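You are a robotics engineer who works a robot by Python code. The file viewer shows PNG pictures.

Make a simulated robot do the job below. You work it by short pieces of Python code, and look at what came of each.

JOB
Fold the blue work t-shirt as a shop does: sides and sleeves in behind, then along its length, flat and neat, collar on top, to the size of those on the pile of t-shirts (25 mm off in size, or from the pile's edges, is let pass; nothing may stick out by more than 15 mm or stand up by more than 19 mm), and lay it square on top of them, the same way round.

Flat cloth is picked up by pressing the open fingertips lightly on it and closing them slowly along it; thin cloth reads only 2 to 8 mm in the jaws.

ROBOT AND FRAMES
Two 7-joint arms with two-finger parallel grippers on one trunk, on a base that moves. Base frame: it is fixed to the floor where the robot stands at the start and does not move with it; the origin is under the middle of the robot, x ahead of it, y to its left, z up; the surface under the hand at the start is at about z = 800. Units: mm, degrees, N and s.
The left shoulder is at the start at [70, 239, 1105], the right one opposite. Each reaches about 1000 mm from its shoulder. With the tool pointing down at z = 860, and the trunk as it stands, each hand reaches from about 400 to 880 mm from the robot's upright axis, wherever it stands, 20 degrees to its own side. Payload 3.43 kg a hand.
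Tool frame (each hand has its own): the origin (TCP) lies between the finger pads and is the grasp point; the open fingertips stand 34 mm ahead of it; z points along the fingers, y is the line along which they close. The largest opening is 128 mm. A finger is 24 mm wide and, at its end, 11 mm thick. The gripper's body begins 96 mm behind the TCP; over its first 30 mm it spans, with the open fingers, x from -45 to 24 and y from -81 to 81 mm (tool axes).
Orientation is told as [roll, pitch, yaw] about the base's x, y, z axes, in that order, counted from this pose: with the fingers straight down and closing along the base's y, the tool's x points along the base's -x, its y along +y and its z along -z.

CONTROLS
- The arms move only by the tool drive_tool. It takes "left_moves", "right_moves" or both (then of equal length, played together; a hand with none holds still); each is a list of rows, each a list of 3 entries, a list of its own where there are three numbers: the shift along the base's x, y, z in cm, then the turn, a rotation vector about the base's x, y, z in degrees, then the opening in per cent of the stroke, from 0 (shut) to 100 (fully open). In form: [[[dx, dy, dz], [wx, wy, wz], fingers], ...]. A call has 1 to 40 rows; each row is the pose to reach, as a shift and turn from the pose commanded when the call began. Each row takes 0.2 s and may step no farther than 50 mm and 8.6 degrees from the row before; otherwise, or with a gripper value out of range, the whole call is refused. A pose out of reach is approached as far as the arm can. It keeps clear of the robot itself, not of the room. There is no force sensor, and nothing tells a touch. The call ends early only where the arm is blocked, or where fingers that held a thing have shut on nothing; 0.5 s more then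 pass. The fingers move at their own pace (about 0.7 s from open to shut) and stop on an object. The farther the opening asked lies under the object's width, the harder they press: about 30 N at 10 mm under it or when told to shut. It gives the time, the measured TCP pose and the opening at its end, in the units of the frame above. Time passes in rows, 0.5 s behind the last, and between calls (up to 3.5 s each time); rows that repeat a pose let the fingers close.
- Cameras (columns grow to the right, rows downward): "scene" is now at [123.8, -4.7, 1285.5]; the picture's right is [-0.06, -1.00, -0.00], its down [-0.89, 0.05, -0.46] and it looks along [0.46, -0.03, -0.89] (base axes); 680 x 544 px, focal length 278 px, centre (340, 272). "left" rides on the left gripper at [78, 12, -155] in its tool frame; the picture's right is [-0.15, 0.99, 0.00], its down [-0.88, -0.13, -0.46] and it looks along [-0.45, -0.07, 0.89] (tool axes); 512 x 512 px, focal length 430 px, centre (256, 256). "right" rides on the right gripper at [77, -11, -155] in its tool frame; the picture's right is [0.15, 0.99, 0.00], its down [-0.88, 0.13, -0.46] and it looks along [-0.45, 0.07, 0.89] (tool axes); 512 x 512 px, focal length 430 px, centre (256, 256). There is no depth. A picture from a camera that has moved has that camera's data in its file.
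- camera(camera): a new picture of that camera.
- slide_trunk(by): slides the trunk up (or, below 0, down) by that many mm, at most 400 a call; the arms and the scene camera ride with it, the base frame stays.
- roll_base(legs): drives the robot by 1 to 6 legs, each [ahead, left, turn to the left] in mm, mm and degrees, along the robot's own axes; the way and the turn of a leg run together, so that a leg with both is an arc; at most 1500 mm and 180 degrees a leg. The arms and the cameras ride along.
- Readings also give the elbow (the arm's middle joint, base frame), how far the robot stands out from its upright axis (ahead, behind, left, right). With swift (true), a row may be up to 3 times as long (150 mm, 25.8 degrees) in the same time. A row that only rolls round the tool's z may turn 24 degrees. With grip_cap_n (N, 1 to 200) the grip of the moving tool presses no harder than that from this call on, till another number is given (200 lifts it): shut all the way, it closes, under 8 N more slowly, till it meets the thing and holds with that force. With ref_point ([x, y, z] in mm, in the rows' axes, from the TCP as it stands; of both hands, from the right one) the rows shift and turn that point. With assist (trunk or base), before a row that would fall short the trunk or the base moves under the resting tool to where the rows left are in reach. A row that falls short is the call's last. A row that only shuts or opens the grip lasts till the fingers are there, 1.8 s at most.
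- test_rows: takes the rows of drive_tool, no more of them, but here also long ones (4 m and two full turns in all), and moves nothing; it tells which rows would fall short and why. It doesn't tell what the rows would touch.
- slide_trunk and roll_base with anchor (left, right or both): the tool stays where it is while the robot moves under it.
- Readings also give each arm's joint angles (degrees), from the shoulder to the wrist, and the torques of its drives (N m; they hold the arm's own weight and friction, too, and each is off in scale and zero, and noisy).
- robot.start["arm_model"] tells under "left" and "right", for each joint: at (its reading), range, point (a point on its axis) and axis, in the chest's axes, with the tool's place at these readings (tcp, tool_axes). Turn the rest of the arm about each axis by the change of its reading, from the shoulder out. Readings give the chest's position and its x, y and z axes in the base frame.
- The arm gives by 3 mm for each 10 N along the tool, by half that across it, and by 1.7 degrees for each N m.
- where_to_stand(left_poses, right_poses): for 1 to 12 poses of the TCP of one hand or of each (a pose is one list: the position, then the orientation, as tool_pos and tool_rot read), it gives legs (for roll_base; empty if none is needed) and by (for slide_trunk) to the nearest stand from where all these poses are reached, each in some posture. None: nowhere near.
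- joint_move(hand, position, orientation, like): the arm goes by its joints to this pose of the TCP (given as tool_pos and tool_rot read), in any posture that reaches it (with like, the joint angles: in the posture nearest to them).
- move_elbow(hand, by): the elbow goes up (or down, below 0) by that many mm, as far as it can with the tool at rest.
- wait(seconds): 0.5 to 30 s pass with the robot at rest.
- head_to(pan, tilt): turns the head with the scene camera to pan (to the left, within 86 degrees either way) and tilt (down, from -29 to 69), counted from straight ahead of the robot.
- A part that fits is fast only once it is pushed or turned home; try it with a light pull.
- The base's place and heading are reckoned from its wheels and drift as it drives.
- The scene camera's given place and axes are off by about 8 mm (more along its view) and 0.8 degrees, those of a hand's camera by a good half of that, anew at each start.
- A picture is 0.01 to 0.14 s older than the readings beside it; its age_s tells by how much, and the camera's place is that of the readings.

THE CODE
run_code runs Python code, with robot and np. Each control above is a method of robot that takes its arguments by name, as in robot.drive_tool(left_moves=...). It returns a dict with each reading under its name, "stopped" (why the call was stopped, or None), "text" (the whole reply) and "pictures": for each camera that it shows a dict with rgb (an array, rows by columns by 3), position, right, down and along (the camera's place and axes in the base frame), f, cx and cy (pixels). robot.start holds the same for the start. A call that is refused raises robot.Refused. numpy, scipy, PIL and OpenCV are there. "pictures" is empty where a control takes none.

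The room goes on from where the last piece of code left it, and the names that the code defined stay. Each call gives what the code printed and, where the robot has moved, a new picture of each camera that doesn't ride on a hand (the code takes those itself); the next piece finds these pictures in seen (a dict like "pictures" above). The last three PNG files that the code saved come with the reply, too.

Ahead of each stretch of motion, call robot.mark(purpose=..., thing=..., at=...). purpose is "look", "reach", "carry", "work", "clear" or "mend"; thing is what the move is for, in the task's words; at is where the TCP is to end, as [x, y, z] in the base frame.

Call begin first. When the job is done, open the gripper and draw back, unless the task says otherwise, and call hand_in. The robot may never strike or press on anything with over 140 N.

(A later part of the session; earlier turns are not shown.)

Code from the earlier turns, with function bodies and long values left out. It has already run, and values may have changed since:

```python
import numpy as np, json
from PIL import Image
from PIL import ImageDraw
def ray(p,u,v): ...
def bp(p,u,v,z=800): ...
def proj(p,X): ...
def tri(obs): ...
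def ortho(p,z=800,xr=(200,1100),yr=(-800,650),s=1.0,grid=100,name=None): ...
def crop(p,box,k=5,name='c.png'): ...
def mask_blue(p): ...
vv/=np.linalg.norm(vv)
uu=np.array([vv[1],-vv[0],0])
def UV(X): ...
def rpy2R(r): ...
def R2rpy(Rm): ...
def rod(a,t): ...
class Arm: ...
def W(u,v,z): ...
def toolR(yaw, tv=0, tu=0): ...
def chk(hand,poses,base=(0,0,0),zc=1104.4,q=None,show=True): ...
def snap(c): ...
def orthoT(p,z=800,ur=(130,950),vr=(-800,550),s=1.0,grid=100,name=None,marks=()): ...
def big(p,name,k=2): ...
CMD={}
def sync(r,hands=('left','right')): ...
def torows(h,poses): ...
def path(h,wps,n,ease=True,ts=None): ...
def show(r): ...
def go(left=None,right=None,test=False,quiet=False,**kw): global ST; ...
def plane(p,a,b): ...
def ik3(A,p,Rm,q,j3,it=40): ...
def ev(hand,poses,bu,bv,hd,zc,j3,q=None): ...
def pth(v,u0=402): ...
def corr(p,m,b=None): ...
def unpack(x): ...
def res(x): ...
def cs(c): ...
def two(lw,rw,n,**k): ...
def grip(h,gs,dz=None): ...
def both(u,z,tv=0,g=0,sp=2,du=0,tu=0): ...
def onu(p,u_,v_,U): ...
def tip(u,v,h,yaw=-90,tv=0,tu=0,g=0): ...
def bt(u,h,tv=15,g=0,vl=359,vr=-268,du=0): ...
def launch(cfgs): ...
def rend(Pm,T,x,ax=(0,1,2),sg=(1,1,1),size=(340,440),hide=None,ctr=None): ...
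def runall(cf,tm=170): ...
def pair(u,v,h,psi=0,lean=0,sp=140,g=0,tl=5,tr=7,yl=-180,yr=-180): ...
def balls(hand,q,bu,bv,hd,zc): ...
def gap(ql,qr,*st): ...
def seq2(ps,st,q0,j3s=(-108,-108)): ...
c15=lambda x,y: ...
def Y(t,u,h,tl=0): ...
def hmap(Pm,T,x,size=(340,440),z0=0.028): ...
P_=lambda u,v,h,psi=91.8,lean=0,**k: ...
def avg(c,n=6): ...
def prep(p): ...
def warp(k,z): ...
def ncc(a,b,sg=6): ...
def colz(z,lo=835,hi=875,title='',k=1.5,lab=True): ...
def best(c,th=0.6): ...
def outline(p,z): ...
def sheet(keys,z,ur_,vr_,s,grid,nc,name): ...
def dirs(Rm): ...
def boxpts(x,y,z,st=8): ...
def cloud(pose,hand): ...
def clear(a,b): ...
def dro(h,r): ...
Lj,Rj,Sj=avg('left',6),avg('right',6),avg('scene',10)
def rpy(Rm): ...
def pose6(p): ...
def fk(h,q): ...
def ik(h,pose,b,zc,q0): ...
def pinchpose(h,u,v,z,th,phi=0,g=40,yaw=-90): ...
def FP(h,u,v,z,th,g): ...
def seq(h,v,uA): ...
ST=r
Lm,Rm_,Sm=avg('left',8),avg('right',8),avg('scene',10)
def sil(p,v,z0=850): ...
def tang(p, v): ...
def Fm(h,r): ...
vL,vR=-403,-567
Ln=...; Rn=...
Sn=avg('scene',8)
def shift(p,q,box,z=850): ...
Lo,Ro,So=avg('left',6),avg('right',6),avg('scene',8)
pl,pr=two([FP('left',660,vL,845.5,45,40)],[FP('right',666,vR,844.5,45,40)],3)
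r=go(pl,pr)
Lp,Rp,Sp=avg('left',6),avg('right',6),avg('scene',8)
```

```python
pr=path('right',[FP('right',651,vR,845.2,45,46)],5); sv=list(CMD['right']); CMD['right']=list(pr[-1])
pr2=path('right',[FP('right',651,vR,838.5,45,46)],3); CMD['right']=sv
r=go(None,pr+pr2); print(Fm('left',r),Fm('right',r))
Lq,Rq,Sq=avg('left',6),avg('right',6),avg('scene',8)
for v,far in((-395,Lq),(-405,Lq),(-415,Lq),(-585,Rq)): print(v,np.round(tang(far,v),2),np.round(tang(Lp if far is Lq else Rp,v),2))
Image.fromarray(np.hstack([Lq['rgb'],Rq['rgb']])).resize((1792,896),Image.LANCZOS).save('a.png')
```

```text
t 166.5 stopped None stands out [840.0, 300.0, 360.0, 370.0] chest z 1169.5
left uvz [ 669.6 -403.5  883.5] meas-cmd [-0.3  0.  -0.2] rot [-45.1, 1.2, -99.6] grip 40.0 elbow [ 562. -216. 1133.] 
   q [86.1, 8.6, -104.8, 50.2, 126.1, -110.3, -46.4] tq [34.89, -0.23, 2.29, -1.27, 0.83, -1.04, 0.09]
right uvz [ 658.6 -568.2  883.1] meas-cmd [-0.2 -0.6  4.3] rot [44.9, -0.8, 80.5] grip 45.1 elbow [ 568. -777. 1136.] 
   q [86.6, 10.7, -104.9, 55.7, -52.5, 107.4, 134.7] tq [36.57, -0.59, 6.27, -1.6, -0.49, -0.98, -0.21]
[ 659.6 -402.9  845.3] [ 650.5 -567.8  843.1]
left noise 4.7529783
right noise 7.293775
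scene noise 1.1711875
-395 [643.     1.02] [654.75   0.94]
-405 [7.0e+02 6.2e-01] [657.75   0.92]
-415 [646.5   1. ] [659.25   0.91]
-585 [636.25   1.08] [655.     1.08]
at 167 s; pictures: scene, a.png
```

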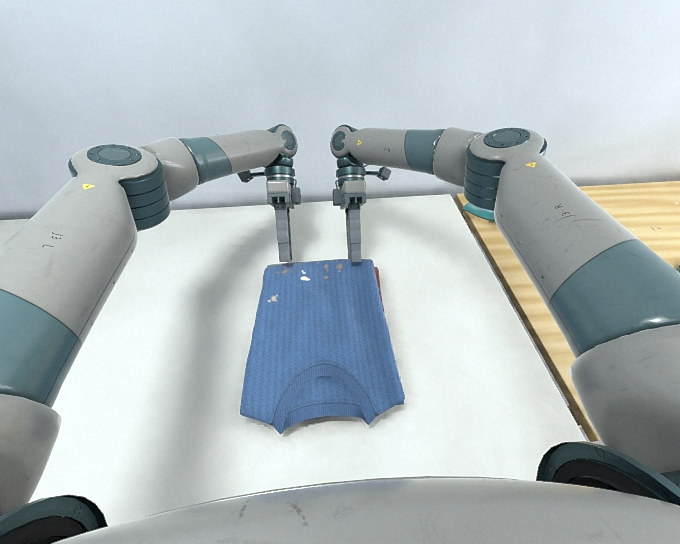

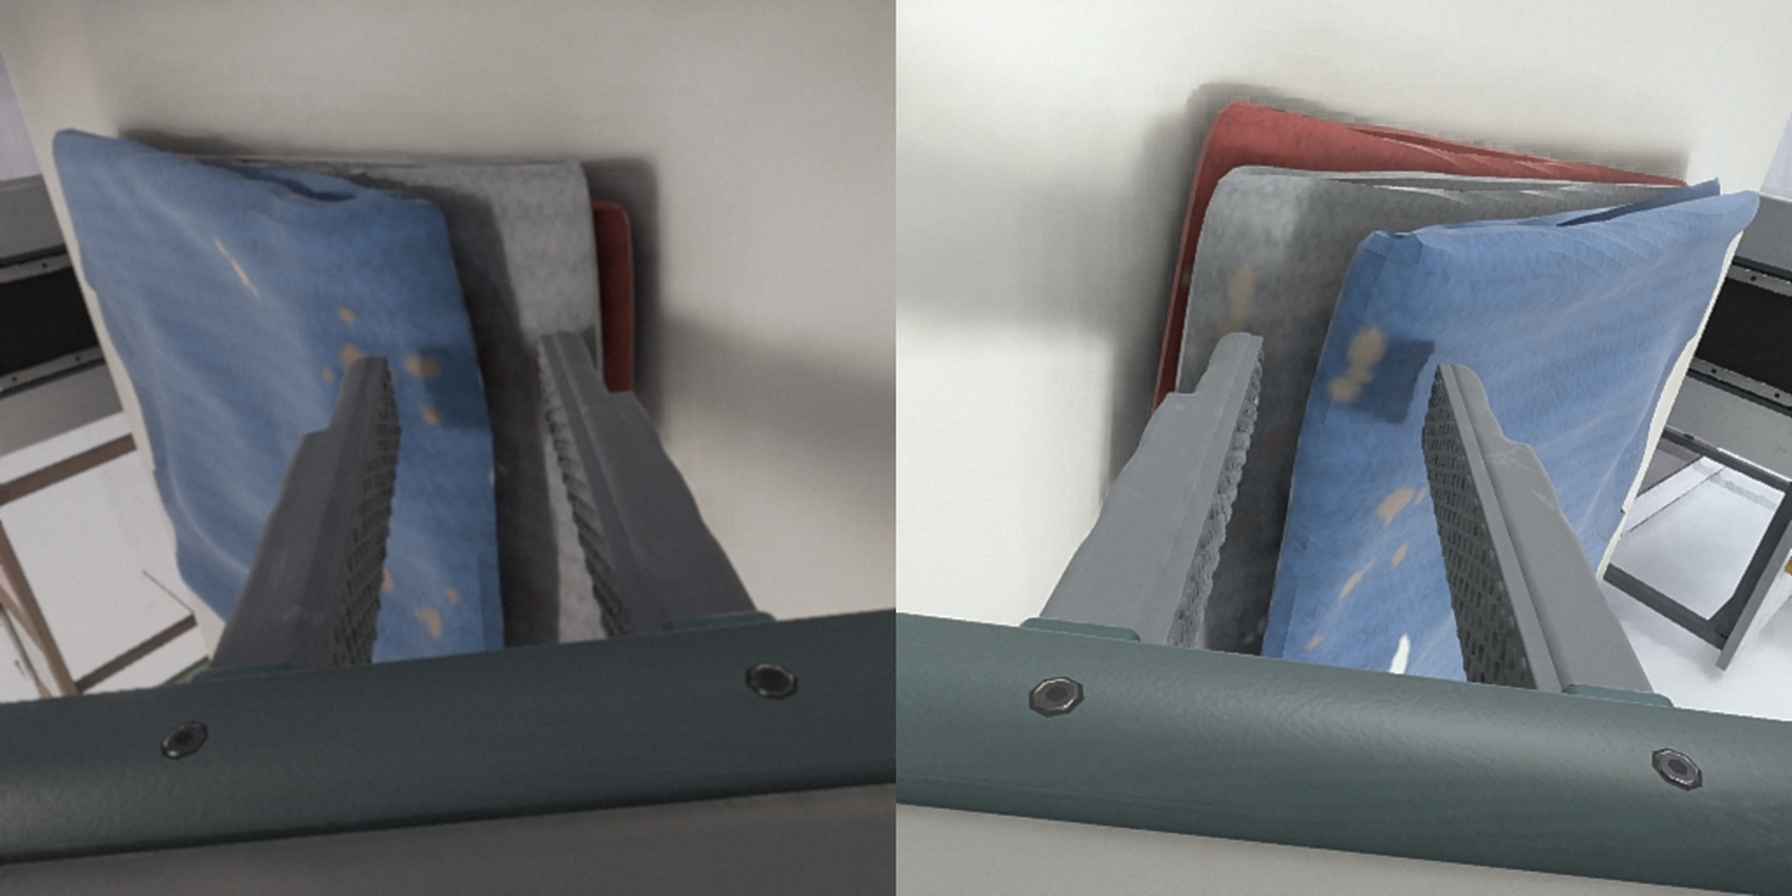

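```python
Image.fromarray(np.vstack([np.array(orthoT(p,z=z,ur=(600,690),vr=(-650,-320),s=4,grid=10)) for p,z in((Lq,824),(Rq,824))])).save('b.png')
Image.fromarray(np.hstack([np.array(orthoT(p,z=850,ur=(260,700),vr=(-660,-320),s=2.2,grid=50)) for p in (Sp,Sq)])).save('c.png')
```

```text
at 167 s; pictures: b.png, c.png
```

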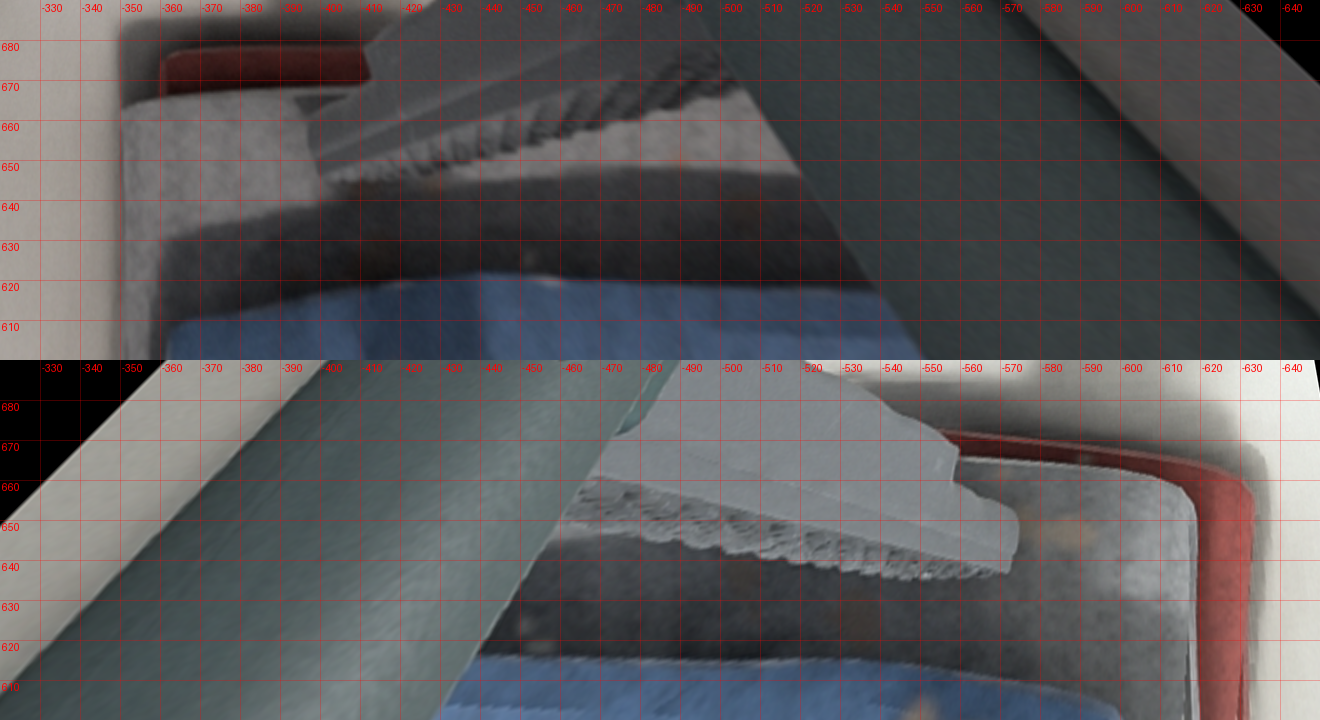

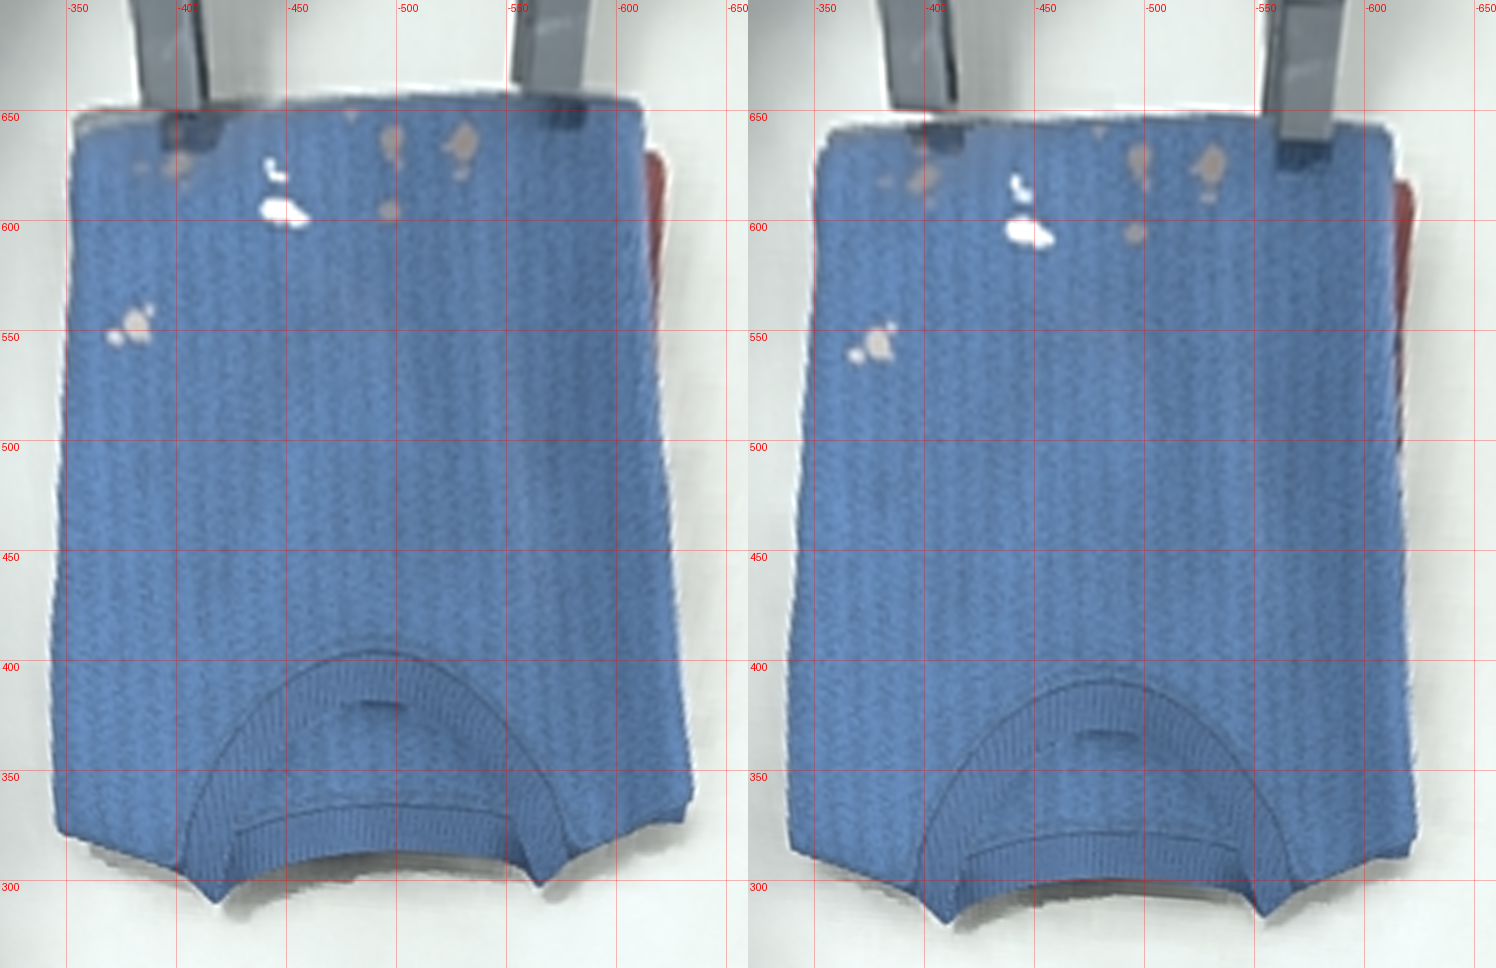

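```python
pl=path('left',[FP('left',635,vL,845.3,45,40)],8)
r=go(pl,None); print(Fm('left',r),Fm('right',r))
Lr,Rr_,Sr=avg('left',6),avg('right',6),avg('scene',8)
Image.fromarray(np.hstack([Lr['rgb'],Rr_['rgb']])).resize((1792,896),Image.LANCZOS).save('a.png')
```

```text
t 169.3 stopped None stands out [820.0, 300.0, 380.0, 370.0] chest z 1169.5
left uvz [ 644.8 -403.5  883.1] meas-cmd [-0.1 -0.  -0.4] rot [-45.1, 1.2, -99.5] grip 40.0 elbow [ 559. -189. 1135.] 
   q [86.3, 12.3, -103.8, 59.7, 126.6, -107.1, -41.1] tq [33.12, 1.49, 4.28, -0.88, 0.81, -1.05, 0.15]
right uvz [ 657.9 -568.1  881.2] meas-cmd [-0.9 -0.5  2.4] rot [45.1, -0.9, 80.5] grip 45.5 elbow [ 568. -777. 1135.] 
   q [86.4, 10.7, -104.9, 55.7, -52.5, 107.4, 134.7] tq [40.59, 0.19, 7.14, -1.58, -0.26, -0.67, -0.21]
[ 634.8 -402.9  844.9] [ 649.8 -567.7  841.1]
left noise 4.285251
right noise 4.5631995
scene noise 1.1691587
at 170 s; pictures: scene, a.png
```

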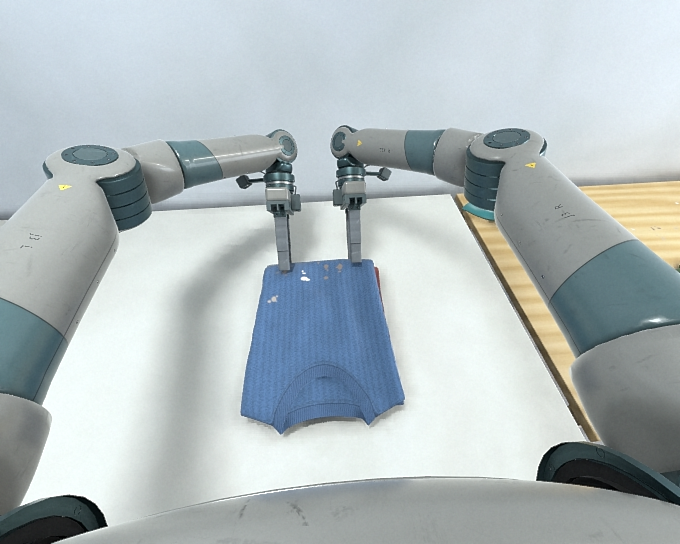

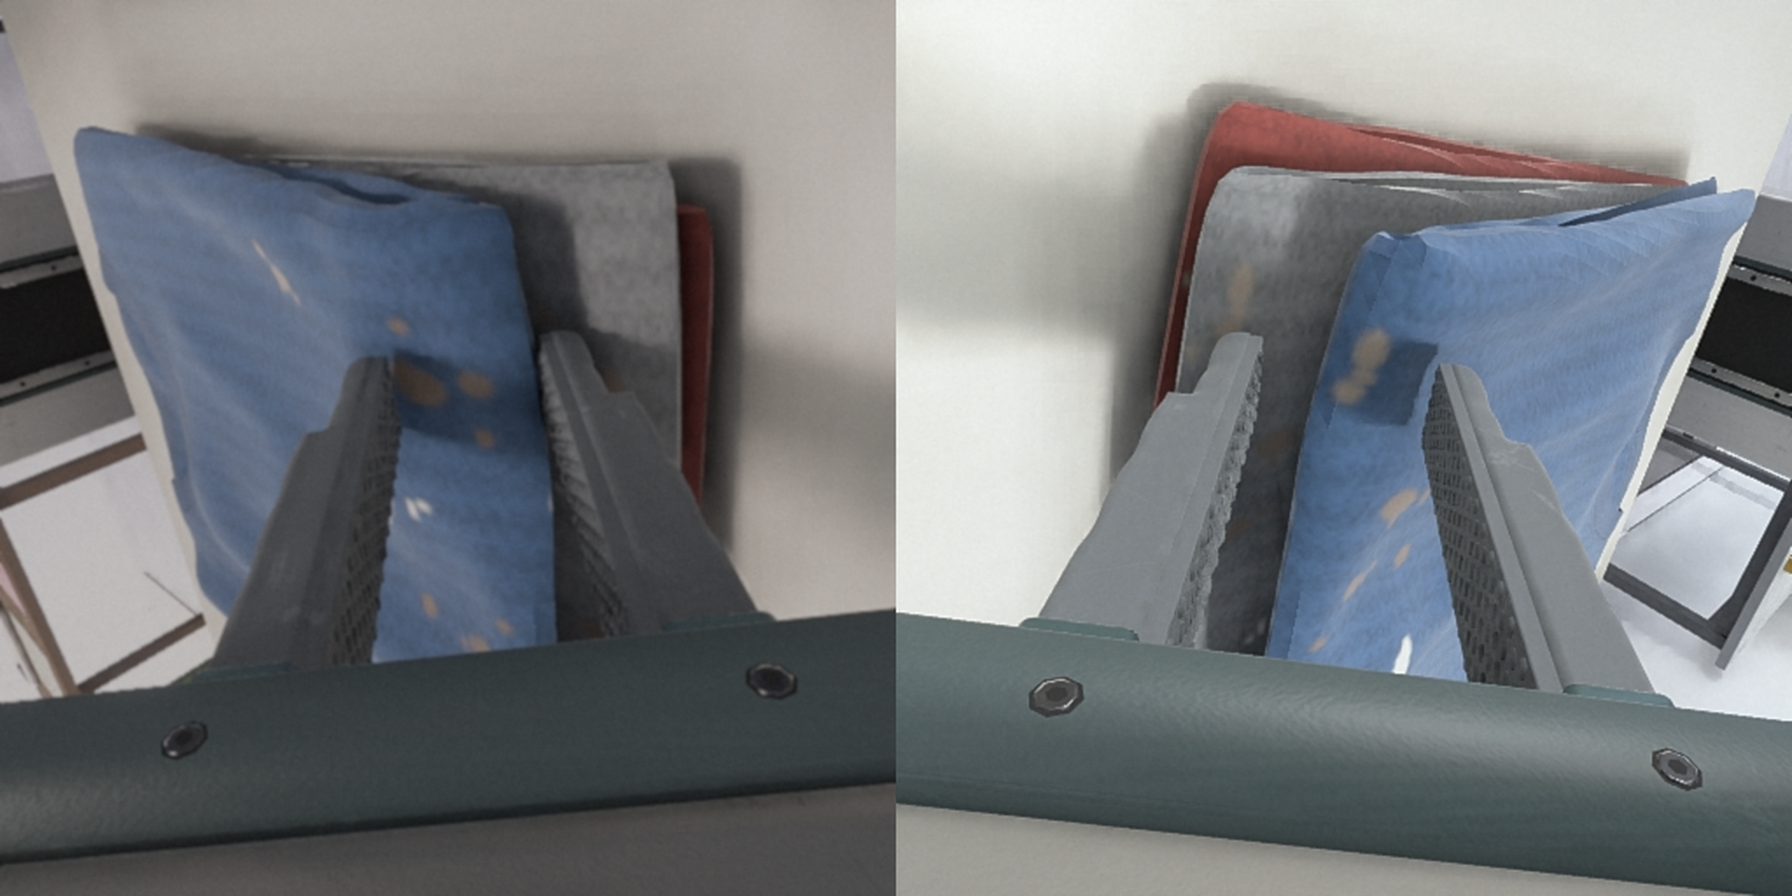

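```python
pl,pr=two([FP('left',635,vL,837.5,45,40)],[FP('right',650,vR,845.3,45,46)],3)
sv={k:list(v) for k,v in CMD.items()}; CMD['left']=list(pl[-1]); CMD['right']=list(pr[-1])
pl2,pr2=two([FP('left',635,vL,837.5,45,40)],[FP('right',632,vR,845.3,45,46)],7); CMD.update(sv)
r=go(pl+pl2,pr+pr2); print(Fm('left',r),Fm('right',r))
Ls,Rs,Ss=avg('left',6),avg('right',6),avg('scene',8)
Image.fromarray(np.hstack([Ls['rgb'],Rs['rgb']])).resize((1792,896),Image.LANCZOS).save('a.png')
```

```text
t 172.5 stopped None stands out [810.0, 300.0, 380.0, 390.0] chest z 1169.5
left uvz [ 646.7 -403.4  881.3] meas-cmd [1.8 0.1 5.6] rot [-45.0, 1.0, -99.6] grip 38.4 elbow [ 559. -191. 1133.] 
   q [86.0, 12.1, -103.6, 59.1, 126.2, -107.3, -41.6] tq [24.77, -0.64, 0.92, -0.54, -0.38, 0.82, 0.32]
right uvz [ 640.4 -567.8  885.7] meas-cmd [ 0.6 -0.2  0.1] rot [44.8, -1.1, 80.5] grip 46.7 elbow [ 566. -796. 1140.] 
   q [87.0, 13.2, -104.5, 62.4, -51.8, 104.9, 138.3] tq [43.42, 0.51, 9.14, -1.92, 0.36, 0.42, -0.14]
[ 636.2 -402.9  843.7] [ 633.  -567.1  845.1]
left noise 2.7107735
right noise 3.6261253
scene noise 1.17083
at 172 s; pictures: scene, a.png
```

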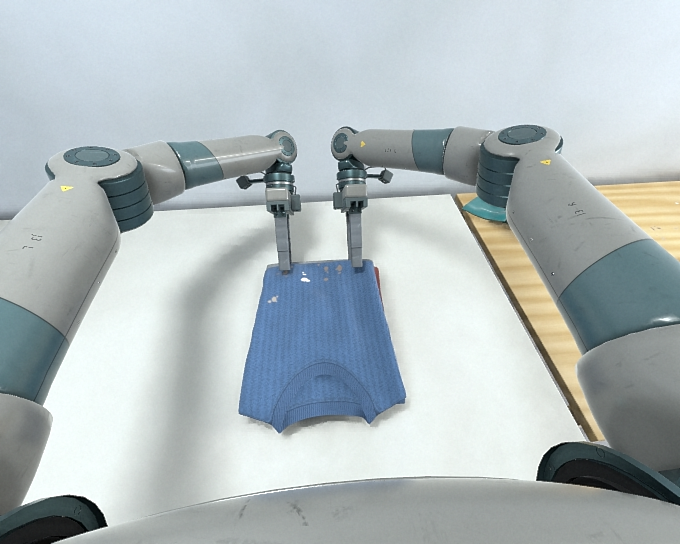

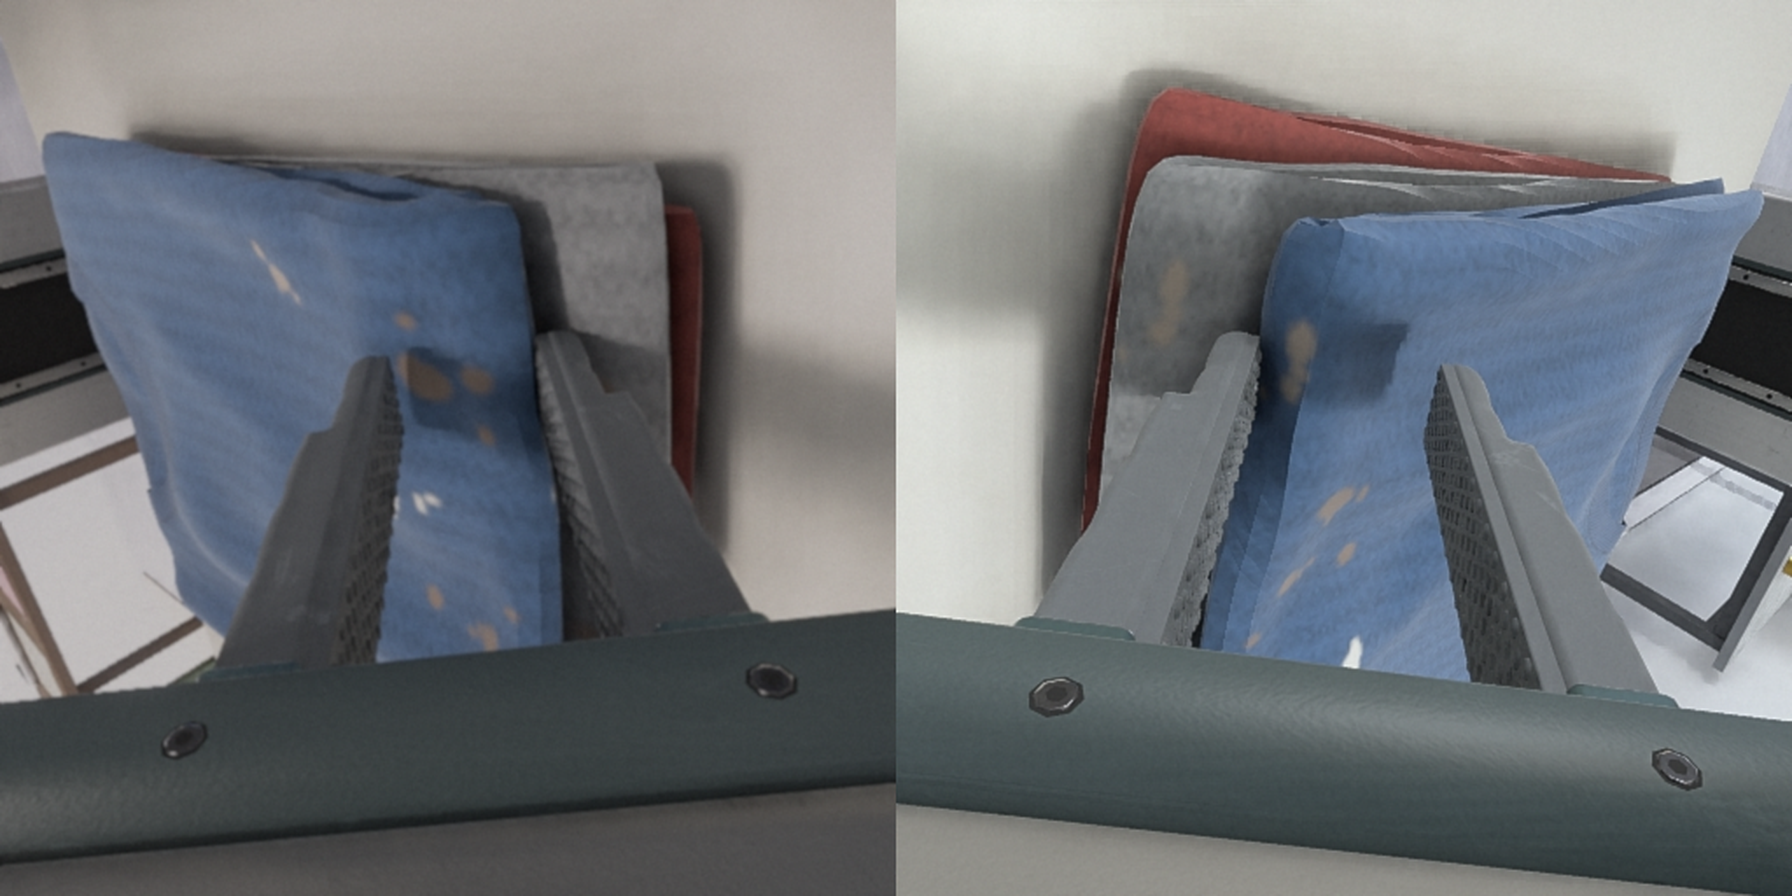

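```python
for v,far in((-372,Ls),(-382,Ls),(-425,Ls),(-440,Ls),(-520,Rs),(-535,Rs),(-545,Rs),(-592,Rs),(-600,Rs)):
    a,sa=tang(far,v); b,sb=tang(Ss,v); b+=1.5; dz=(b-a)/(sa-sb)
    print(v,'far',round(a,1),round(sa,2),'near',round(b,1),'apex u %.1f z %.1f'%(a+sa*dz,850+dz))
Image.fromarray(np.vstack([np.array(orthoT(p,z=z,ur=(590,680),vr=(-650,-320),s=4,grid=10)) for p,z in((Ls,850),(Rs,850),(Ss,850))])).save('b.png')
ims=[]
for p,h in((Ls,'left'),(Rs,'right')):
    I=Image.fromarray(p['rgb']).resize((2048,2048),Image.LANCZOS); d=ImageDraw.Draw(I)
    Rm=rpy2R(r[h+'_tool_rot']); y=Rm[:,1]*np.sign(Rm[:,1]@uu); F=np.array(r[h+'_tool_pos'])+34*Rm[:,2]+r[h+'_grip_width']/2*y
    for s_ in(0,10,20):
        a,b=[proj(p,F-s_*Rm[:,2]+x*Rm[:,0])*4 for x in(-12,12)]; d.line([tuple(a),tuple(b)],fill=(255,255*(s_==10),255*(s_==20)),width=1)
    c=proj(p,F)*4; ims.append(np.array(I.crop((int(c[0])-400,int(c[1])-350,int(c[0])+400,int(c[1])+450))))
Image.fromarray(np.hstack(ims)).save('a.png')
```

```text
-372 far 642.8 0.87 near 636.5 apex u 639.6 z 846.3
-382 far 643.2 0.87 near 638.2 apex u 640.7 z 847.1
-425 far 647.5 0.84 near 643.2 apex u 645.4 z 847.5
-440 far 649.0 0.83 near 641.2 apex u 645.2 z 845.4
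-520 far 644.2 0.86 near 644.8 apex u 644.5 z 850.3
-535 far 641.8 0.87 near 648.5 apex u 645.2 z 853.9
-545 far 640.0 0.89 near 645.2 apex u 642.7 z 853.0
-592 far 640.2 0.89 near 641.5 apex u 640.9 z 850.7
-600 far 638.2 0.9 near 640.2 apex u 639.3 z 851.1
at 172 s; pictures: b.png, a.png
```

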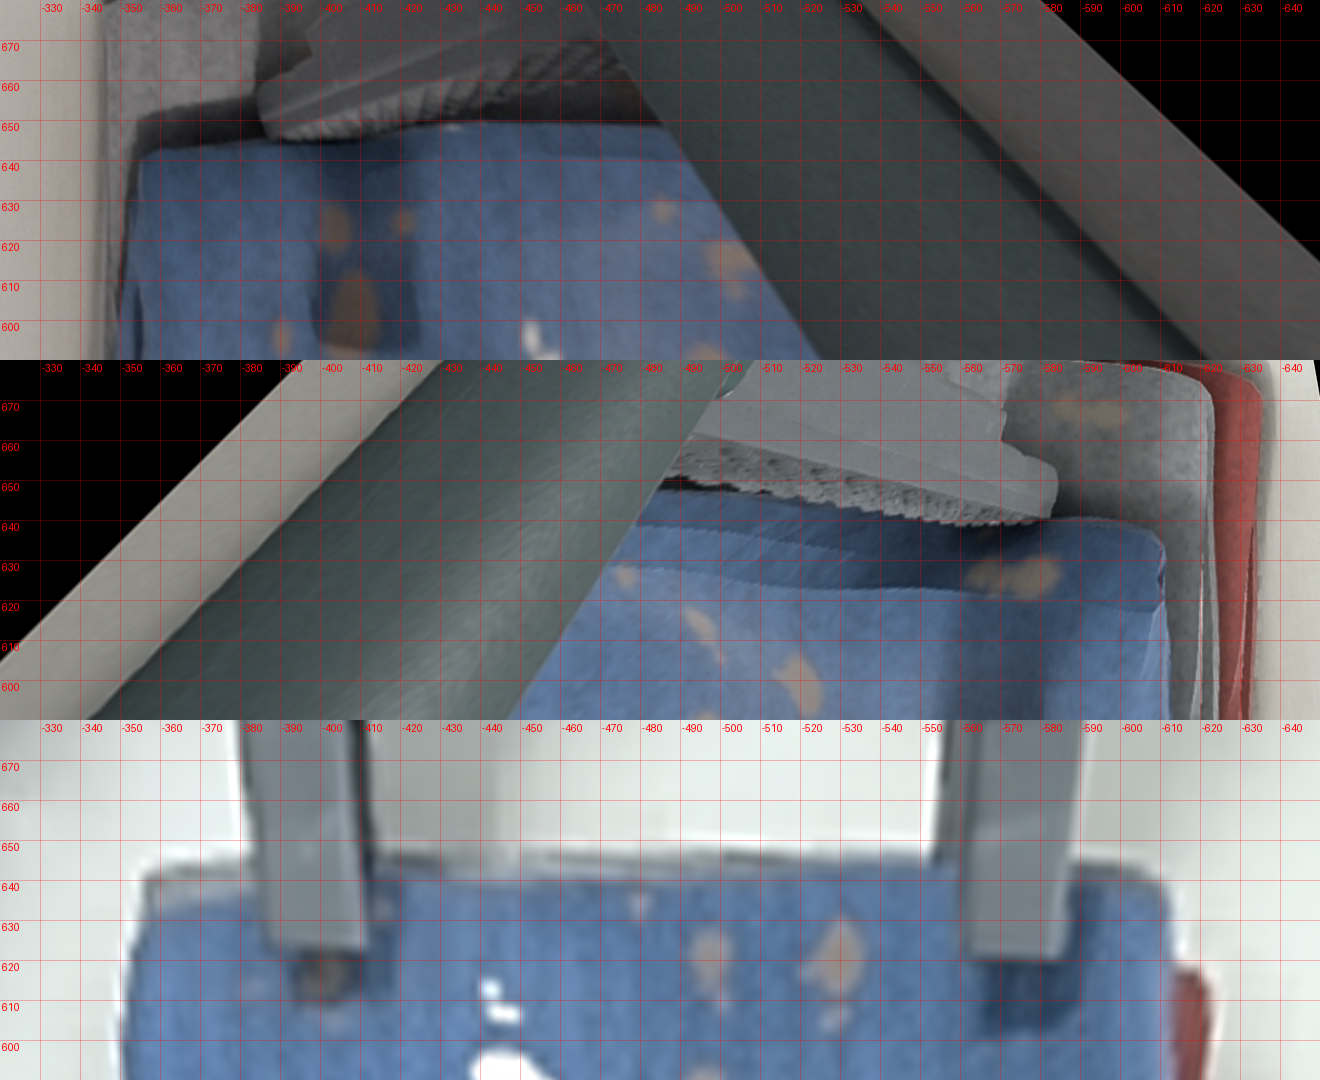

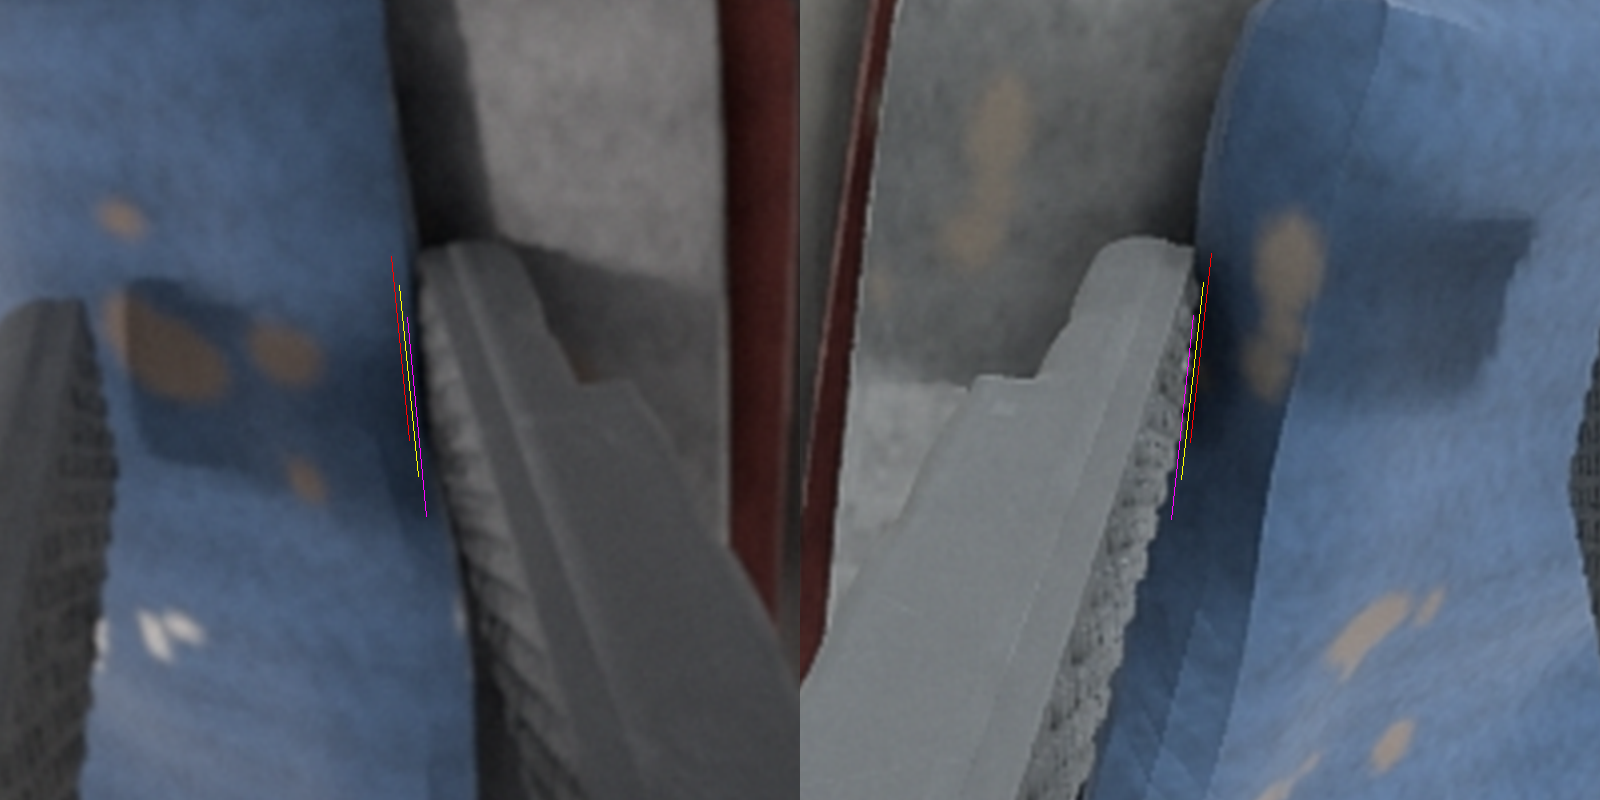

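```python
pl,pr=two([FP('left',634.5,vL,846,45,40),FP('left',632,vL,857,45,40),FP('left',620,vL,847,45,40)],[FP('right',631.5,vR,847,45,46),FP('right',628.5,vR,857,45,46),FP('right',617,vR,847,45,46)],11,ts=[0,.2,.5,1])
r=go(pl,pr); print(Fm('left',r),Fm('right',r))
Lt,Rt,St=avg('left',6),avg('right',6),avg('scene',8)
Image.fromarray(np.hstack([Lt['rgb'],Rt['rgb']])).resize((1792,896),Image.LANCZOS).save('a.png')
for v,far in((-372,Lt),(-380,Lt),(-428,Lt),(-440,Lt),(-520,Rt),(-535,Rt),(-545,Rt),(-594,Rt),(-602,Rt)):
    a,sa=tang(far,v); b,sb=tang(St,v); b+=1.5; dz=(b-a)/(sa-sb)
    print(v,'far',round(a,1),round(sa,2),'near',round(b,1),'apex u %.1f z %.1f'%(a+sa*dz,850+dz))
Image.fromarray(np.hstack([np.array(orthoT(p,z=850,ur=(260,700),vr=(-660,-320),s=2.2,grid=50)) for p in (Ss,St)])).save('c.png')
```

```text
t 175.2 stopped None stands out [800.0, 300.0, 400.0, 400.0] chest z 1169.7
left uvz [ 630.4 -403.2  885.5] meas-cmd [0.5 0.3 0.3] rot [-45.1, 1.2, -99.5] grip 39.8 elbow [ 557. -175. 1139.] 
   q [86.8, 14.3, -103.8, 65.0, 127.3, -105.2, -38.3] tq [32.12, -0.11, 3.6, -0.95, 0.76, -0.86, 0.23]
right uvz [ 626.5 -568.1  887.5] meas-cmd [ 1.7 -0.5  0.2] rot [44.8, -1.1, 80.5] grip 46.7 elbow [ 564. -809. 1143.] 
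   q [87.4, 15.0, -104.3, 67.2, -51.4, 103.1, 140.8] tq [42.62, 0.62, 9.13, -0.52, 0.41, 0.44, -0.07]
[ 620.3 -402.6  847.4] [ 619.1 -567.5  846.9]
left noise 4.2121186
right noise 7.1144404
scene noise 1.1695229
-372 far 633.2 0.8 near 638.0 apex u 635.6 z 852.9
-380 far 629.5 0.83 near 639.5 apex u 634.5 z 856.0
-428 far 630.5 0.82 near 646.8 apex u 638.5 z 859.7
-440 far 631.8 0.81 near 646.0 apex u 638.7 z 858.6
-520 far 630.0 0.85 near 643.8 apex u 636.9 z 858.1
-535 far 627.5 0.86 near 649.0 apex u 638.3 z 862.5
-545 far 626.0 0.88 near 639.2 apex u 632.8 z 857.7
-594 far 629.2 0.85 near 636.2 apex u 632.8 z 854.2
-602 far 631.0 0.84 near 635.5 apex u 633.3 z 852.7
at 175 s; pictures: scene, a.png, c.png
```

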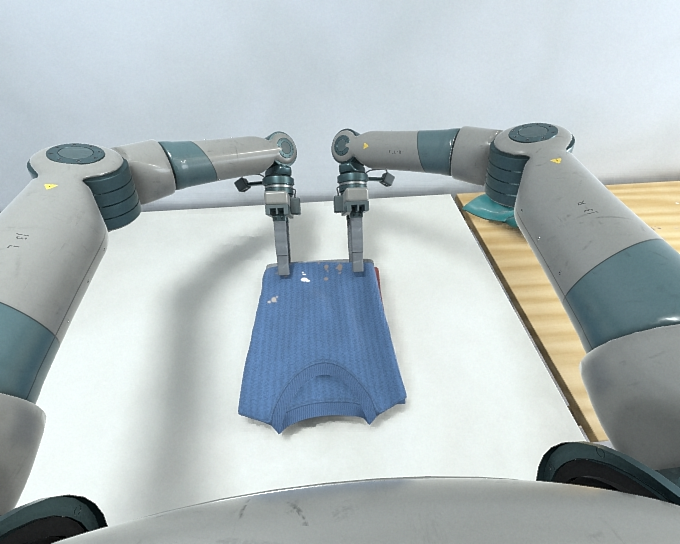

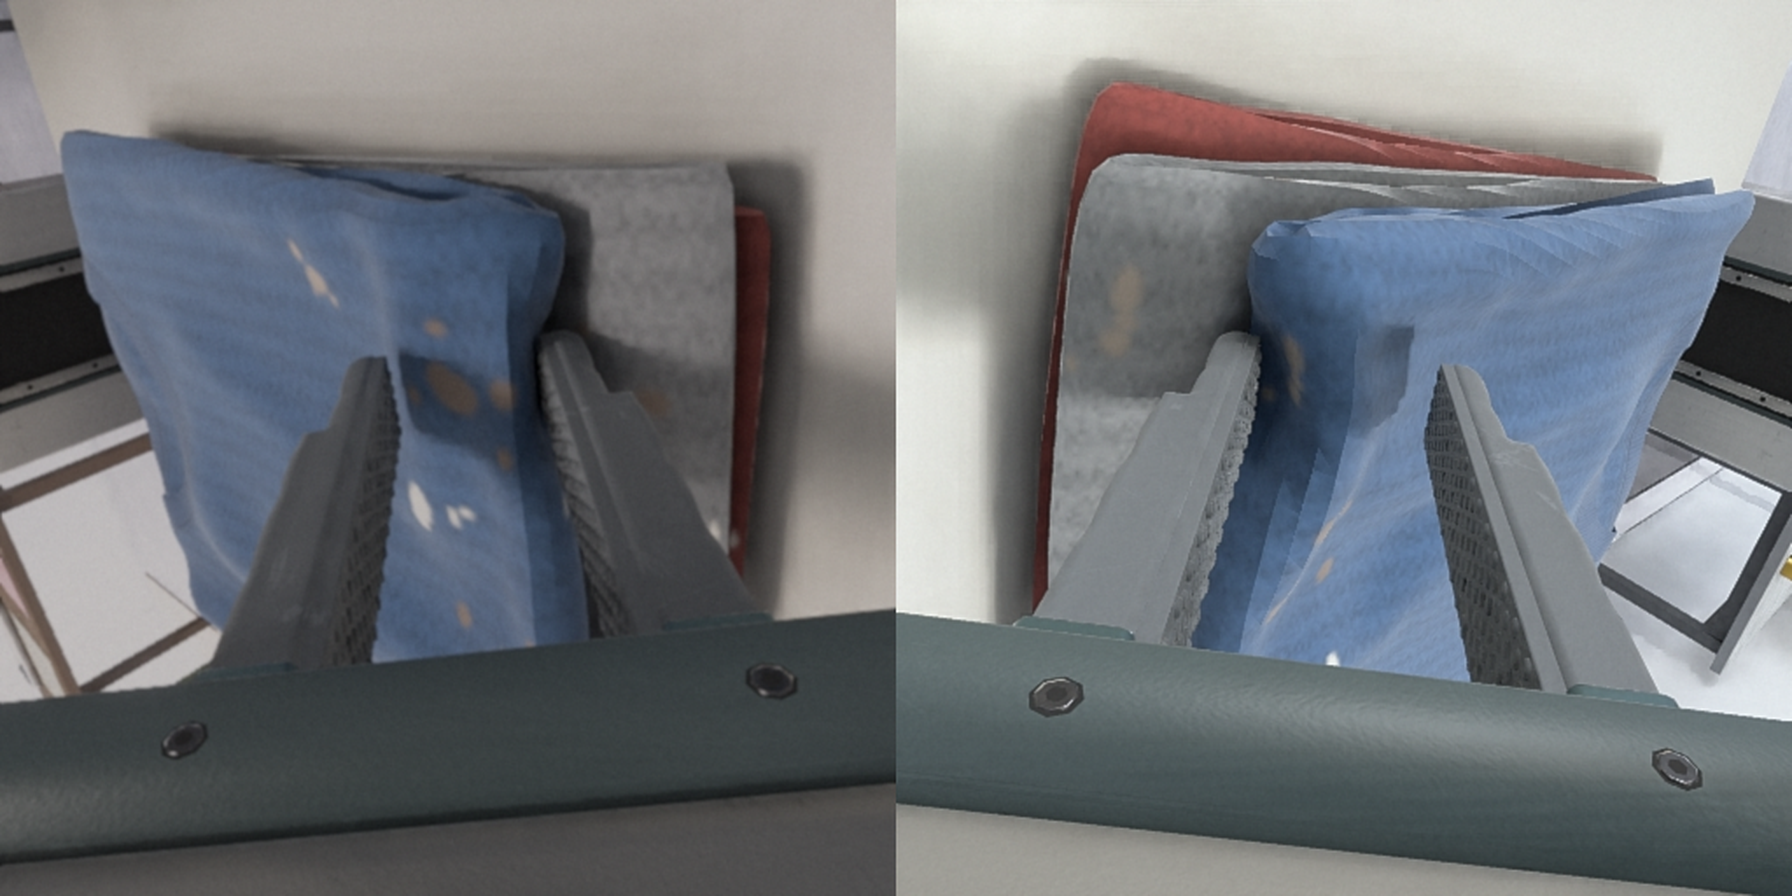

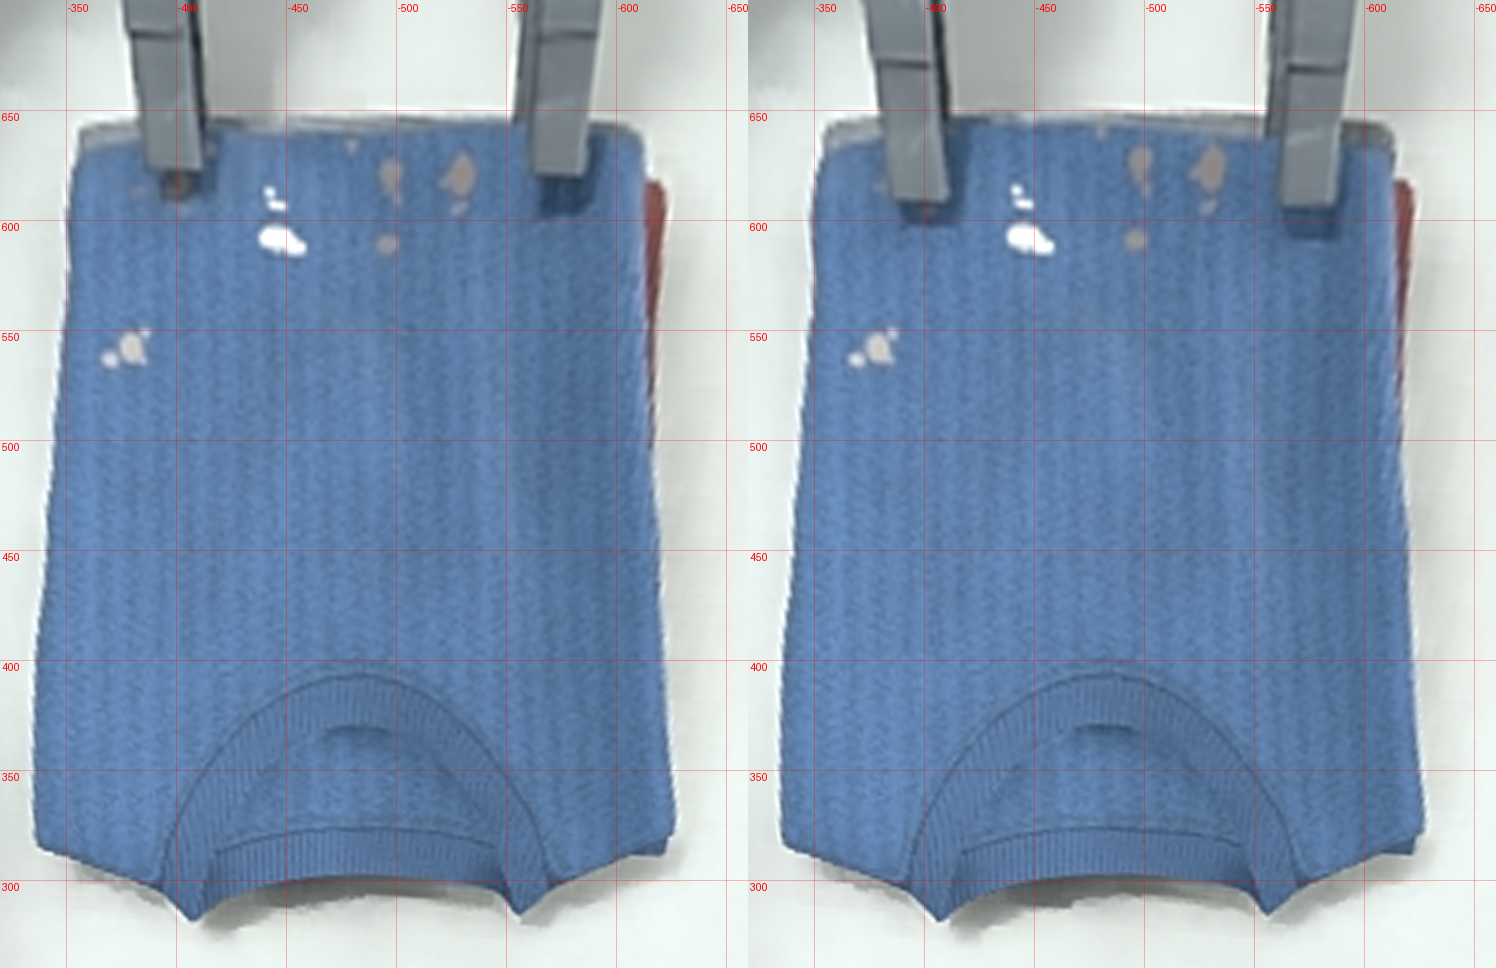

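```python
def onv(p,px,py,v):
    o,d=ray(p,px,py); t=(v-o@vv)/(d@vv); X=o+t*d; return np.round([X@uu,X[2]],1)
print('A',onv(Lt,501/1.75,395/1.75,-400),'B',onv(Lt,452/1.75,388/1.75,-402),'R',onv(Rt,(1294-896)/1.75,352/1.75,-583),onv(Rt,(1297-896)/1.75,388/1.75,-572))
print('before A',onv(Ls,477/1.75,381/1.75,-400),'B',onv(Ls,427/1.75,378/1.75,-402),'R',onv(Rs,(1300-896)/1.75,345/1.75,-583),onv(Rs,(1294-896)/1.75,383/1.75,-572))
pl,pr=two([FP('left',621,vL,857,45,40),FP('left',625,vL,866,45,40)],[FP('right',618,vR,857,45,46),FP('right',622.5,vR,866,45,46)],6)
r=go(pl,pr); print(Fm('left',r),Fm('right',r))
Lu,Ru,Su=avg('left',6),avg('right',6),avg('scene',8)
Image.fromarray(np.hstack([Lu['rgb'],Ru['rgb']])).resize((1792,896),Image.LANCZOS).save('a.png')
```

```text
A [624.7 864. ] B [606.7 864. ] R [624.6 862.6] [619.9 860.9]
before A [629.9 856.8] B [612.2 859. ] R [635.2 859.2] [633.8 857.8]
t 176.9 stopped None stands out [800.0, 300.0, 400.0, 400.0] chest z 1169.9
left uvz [ 635.1 -403.5  903.8] meas-cmd [ 0.2 -0.  -0.4] rot [-45.1, 1.2, -99.6] grip 40.0 elbow [ 558. -177. 1152.] 
   q [88.6, 13.9, -104.3, 64.3, 128.9, -106.3, -38.5] tq [33.3, 0.22, 3.95, -2.04, 0.93, -1.01, 0.09]
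right uvz [ 631.7 -568.4  905.5] meas-cmd [ 1.5 -0.7 -0.8] rot [44.8, -1.0, 80.5] grip 46.7 elbow [ 565. -807. 1153.] 
   q [88.7, 14.8, -103.8, 66.5, -50.6, 104.7, 141.0] tq [44.04, -0.14, 10.09, -1.29, 0.5, 0.34, -0.14]
[ 625.1 -402.9  865.6] [ 624.3 -567.8  864.9]
left noise 4.931067
right noise 4.6912575
scene noise 1.1695796
at 177 s; pictures: scene, a.png
```

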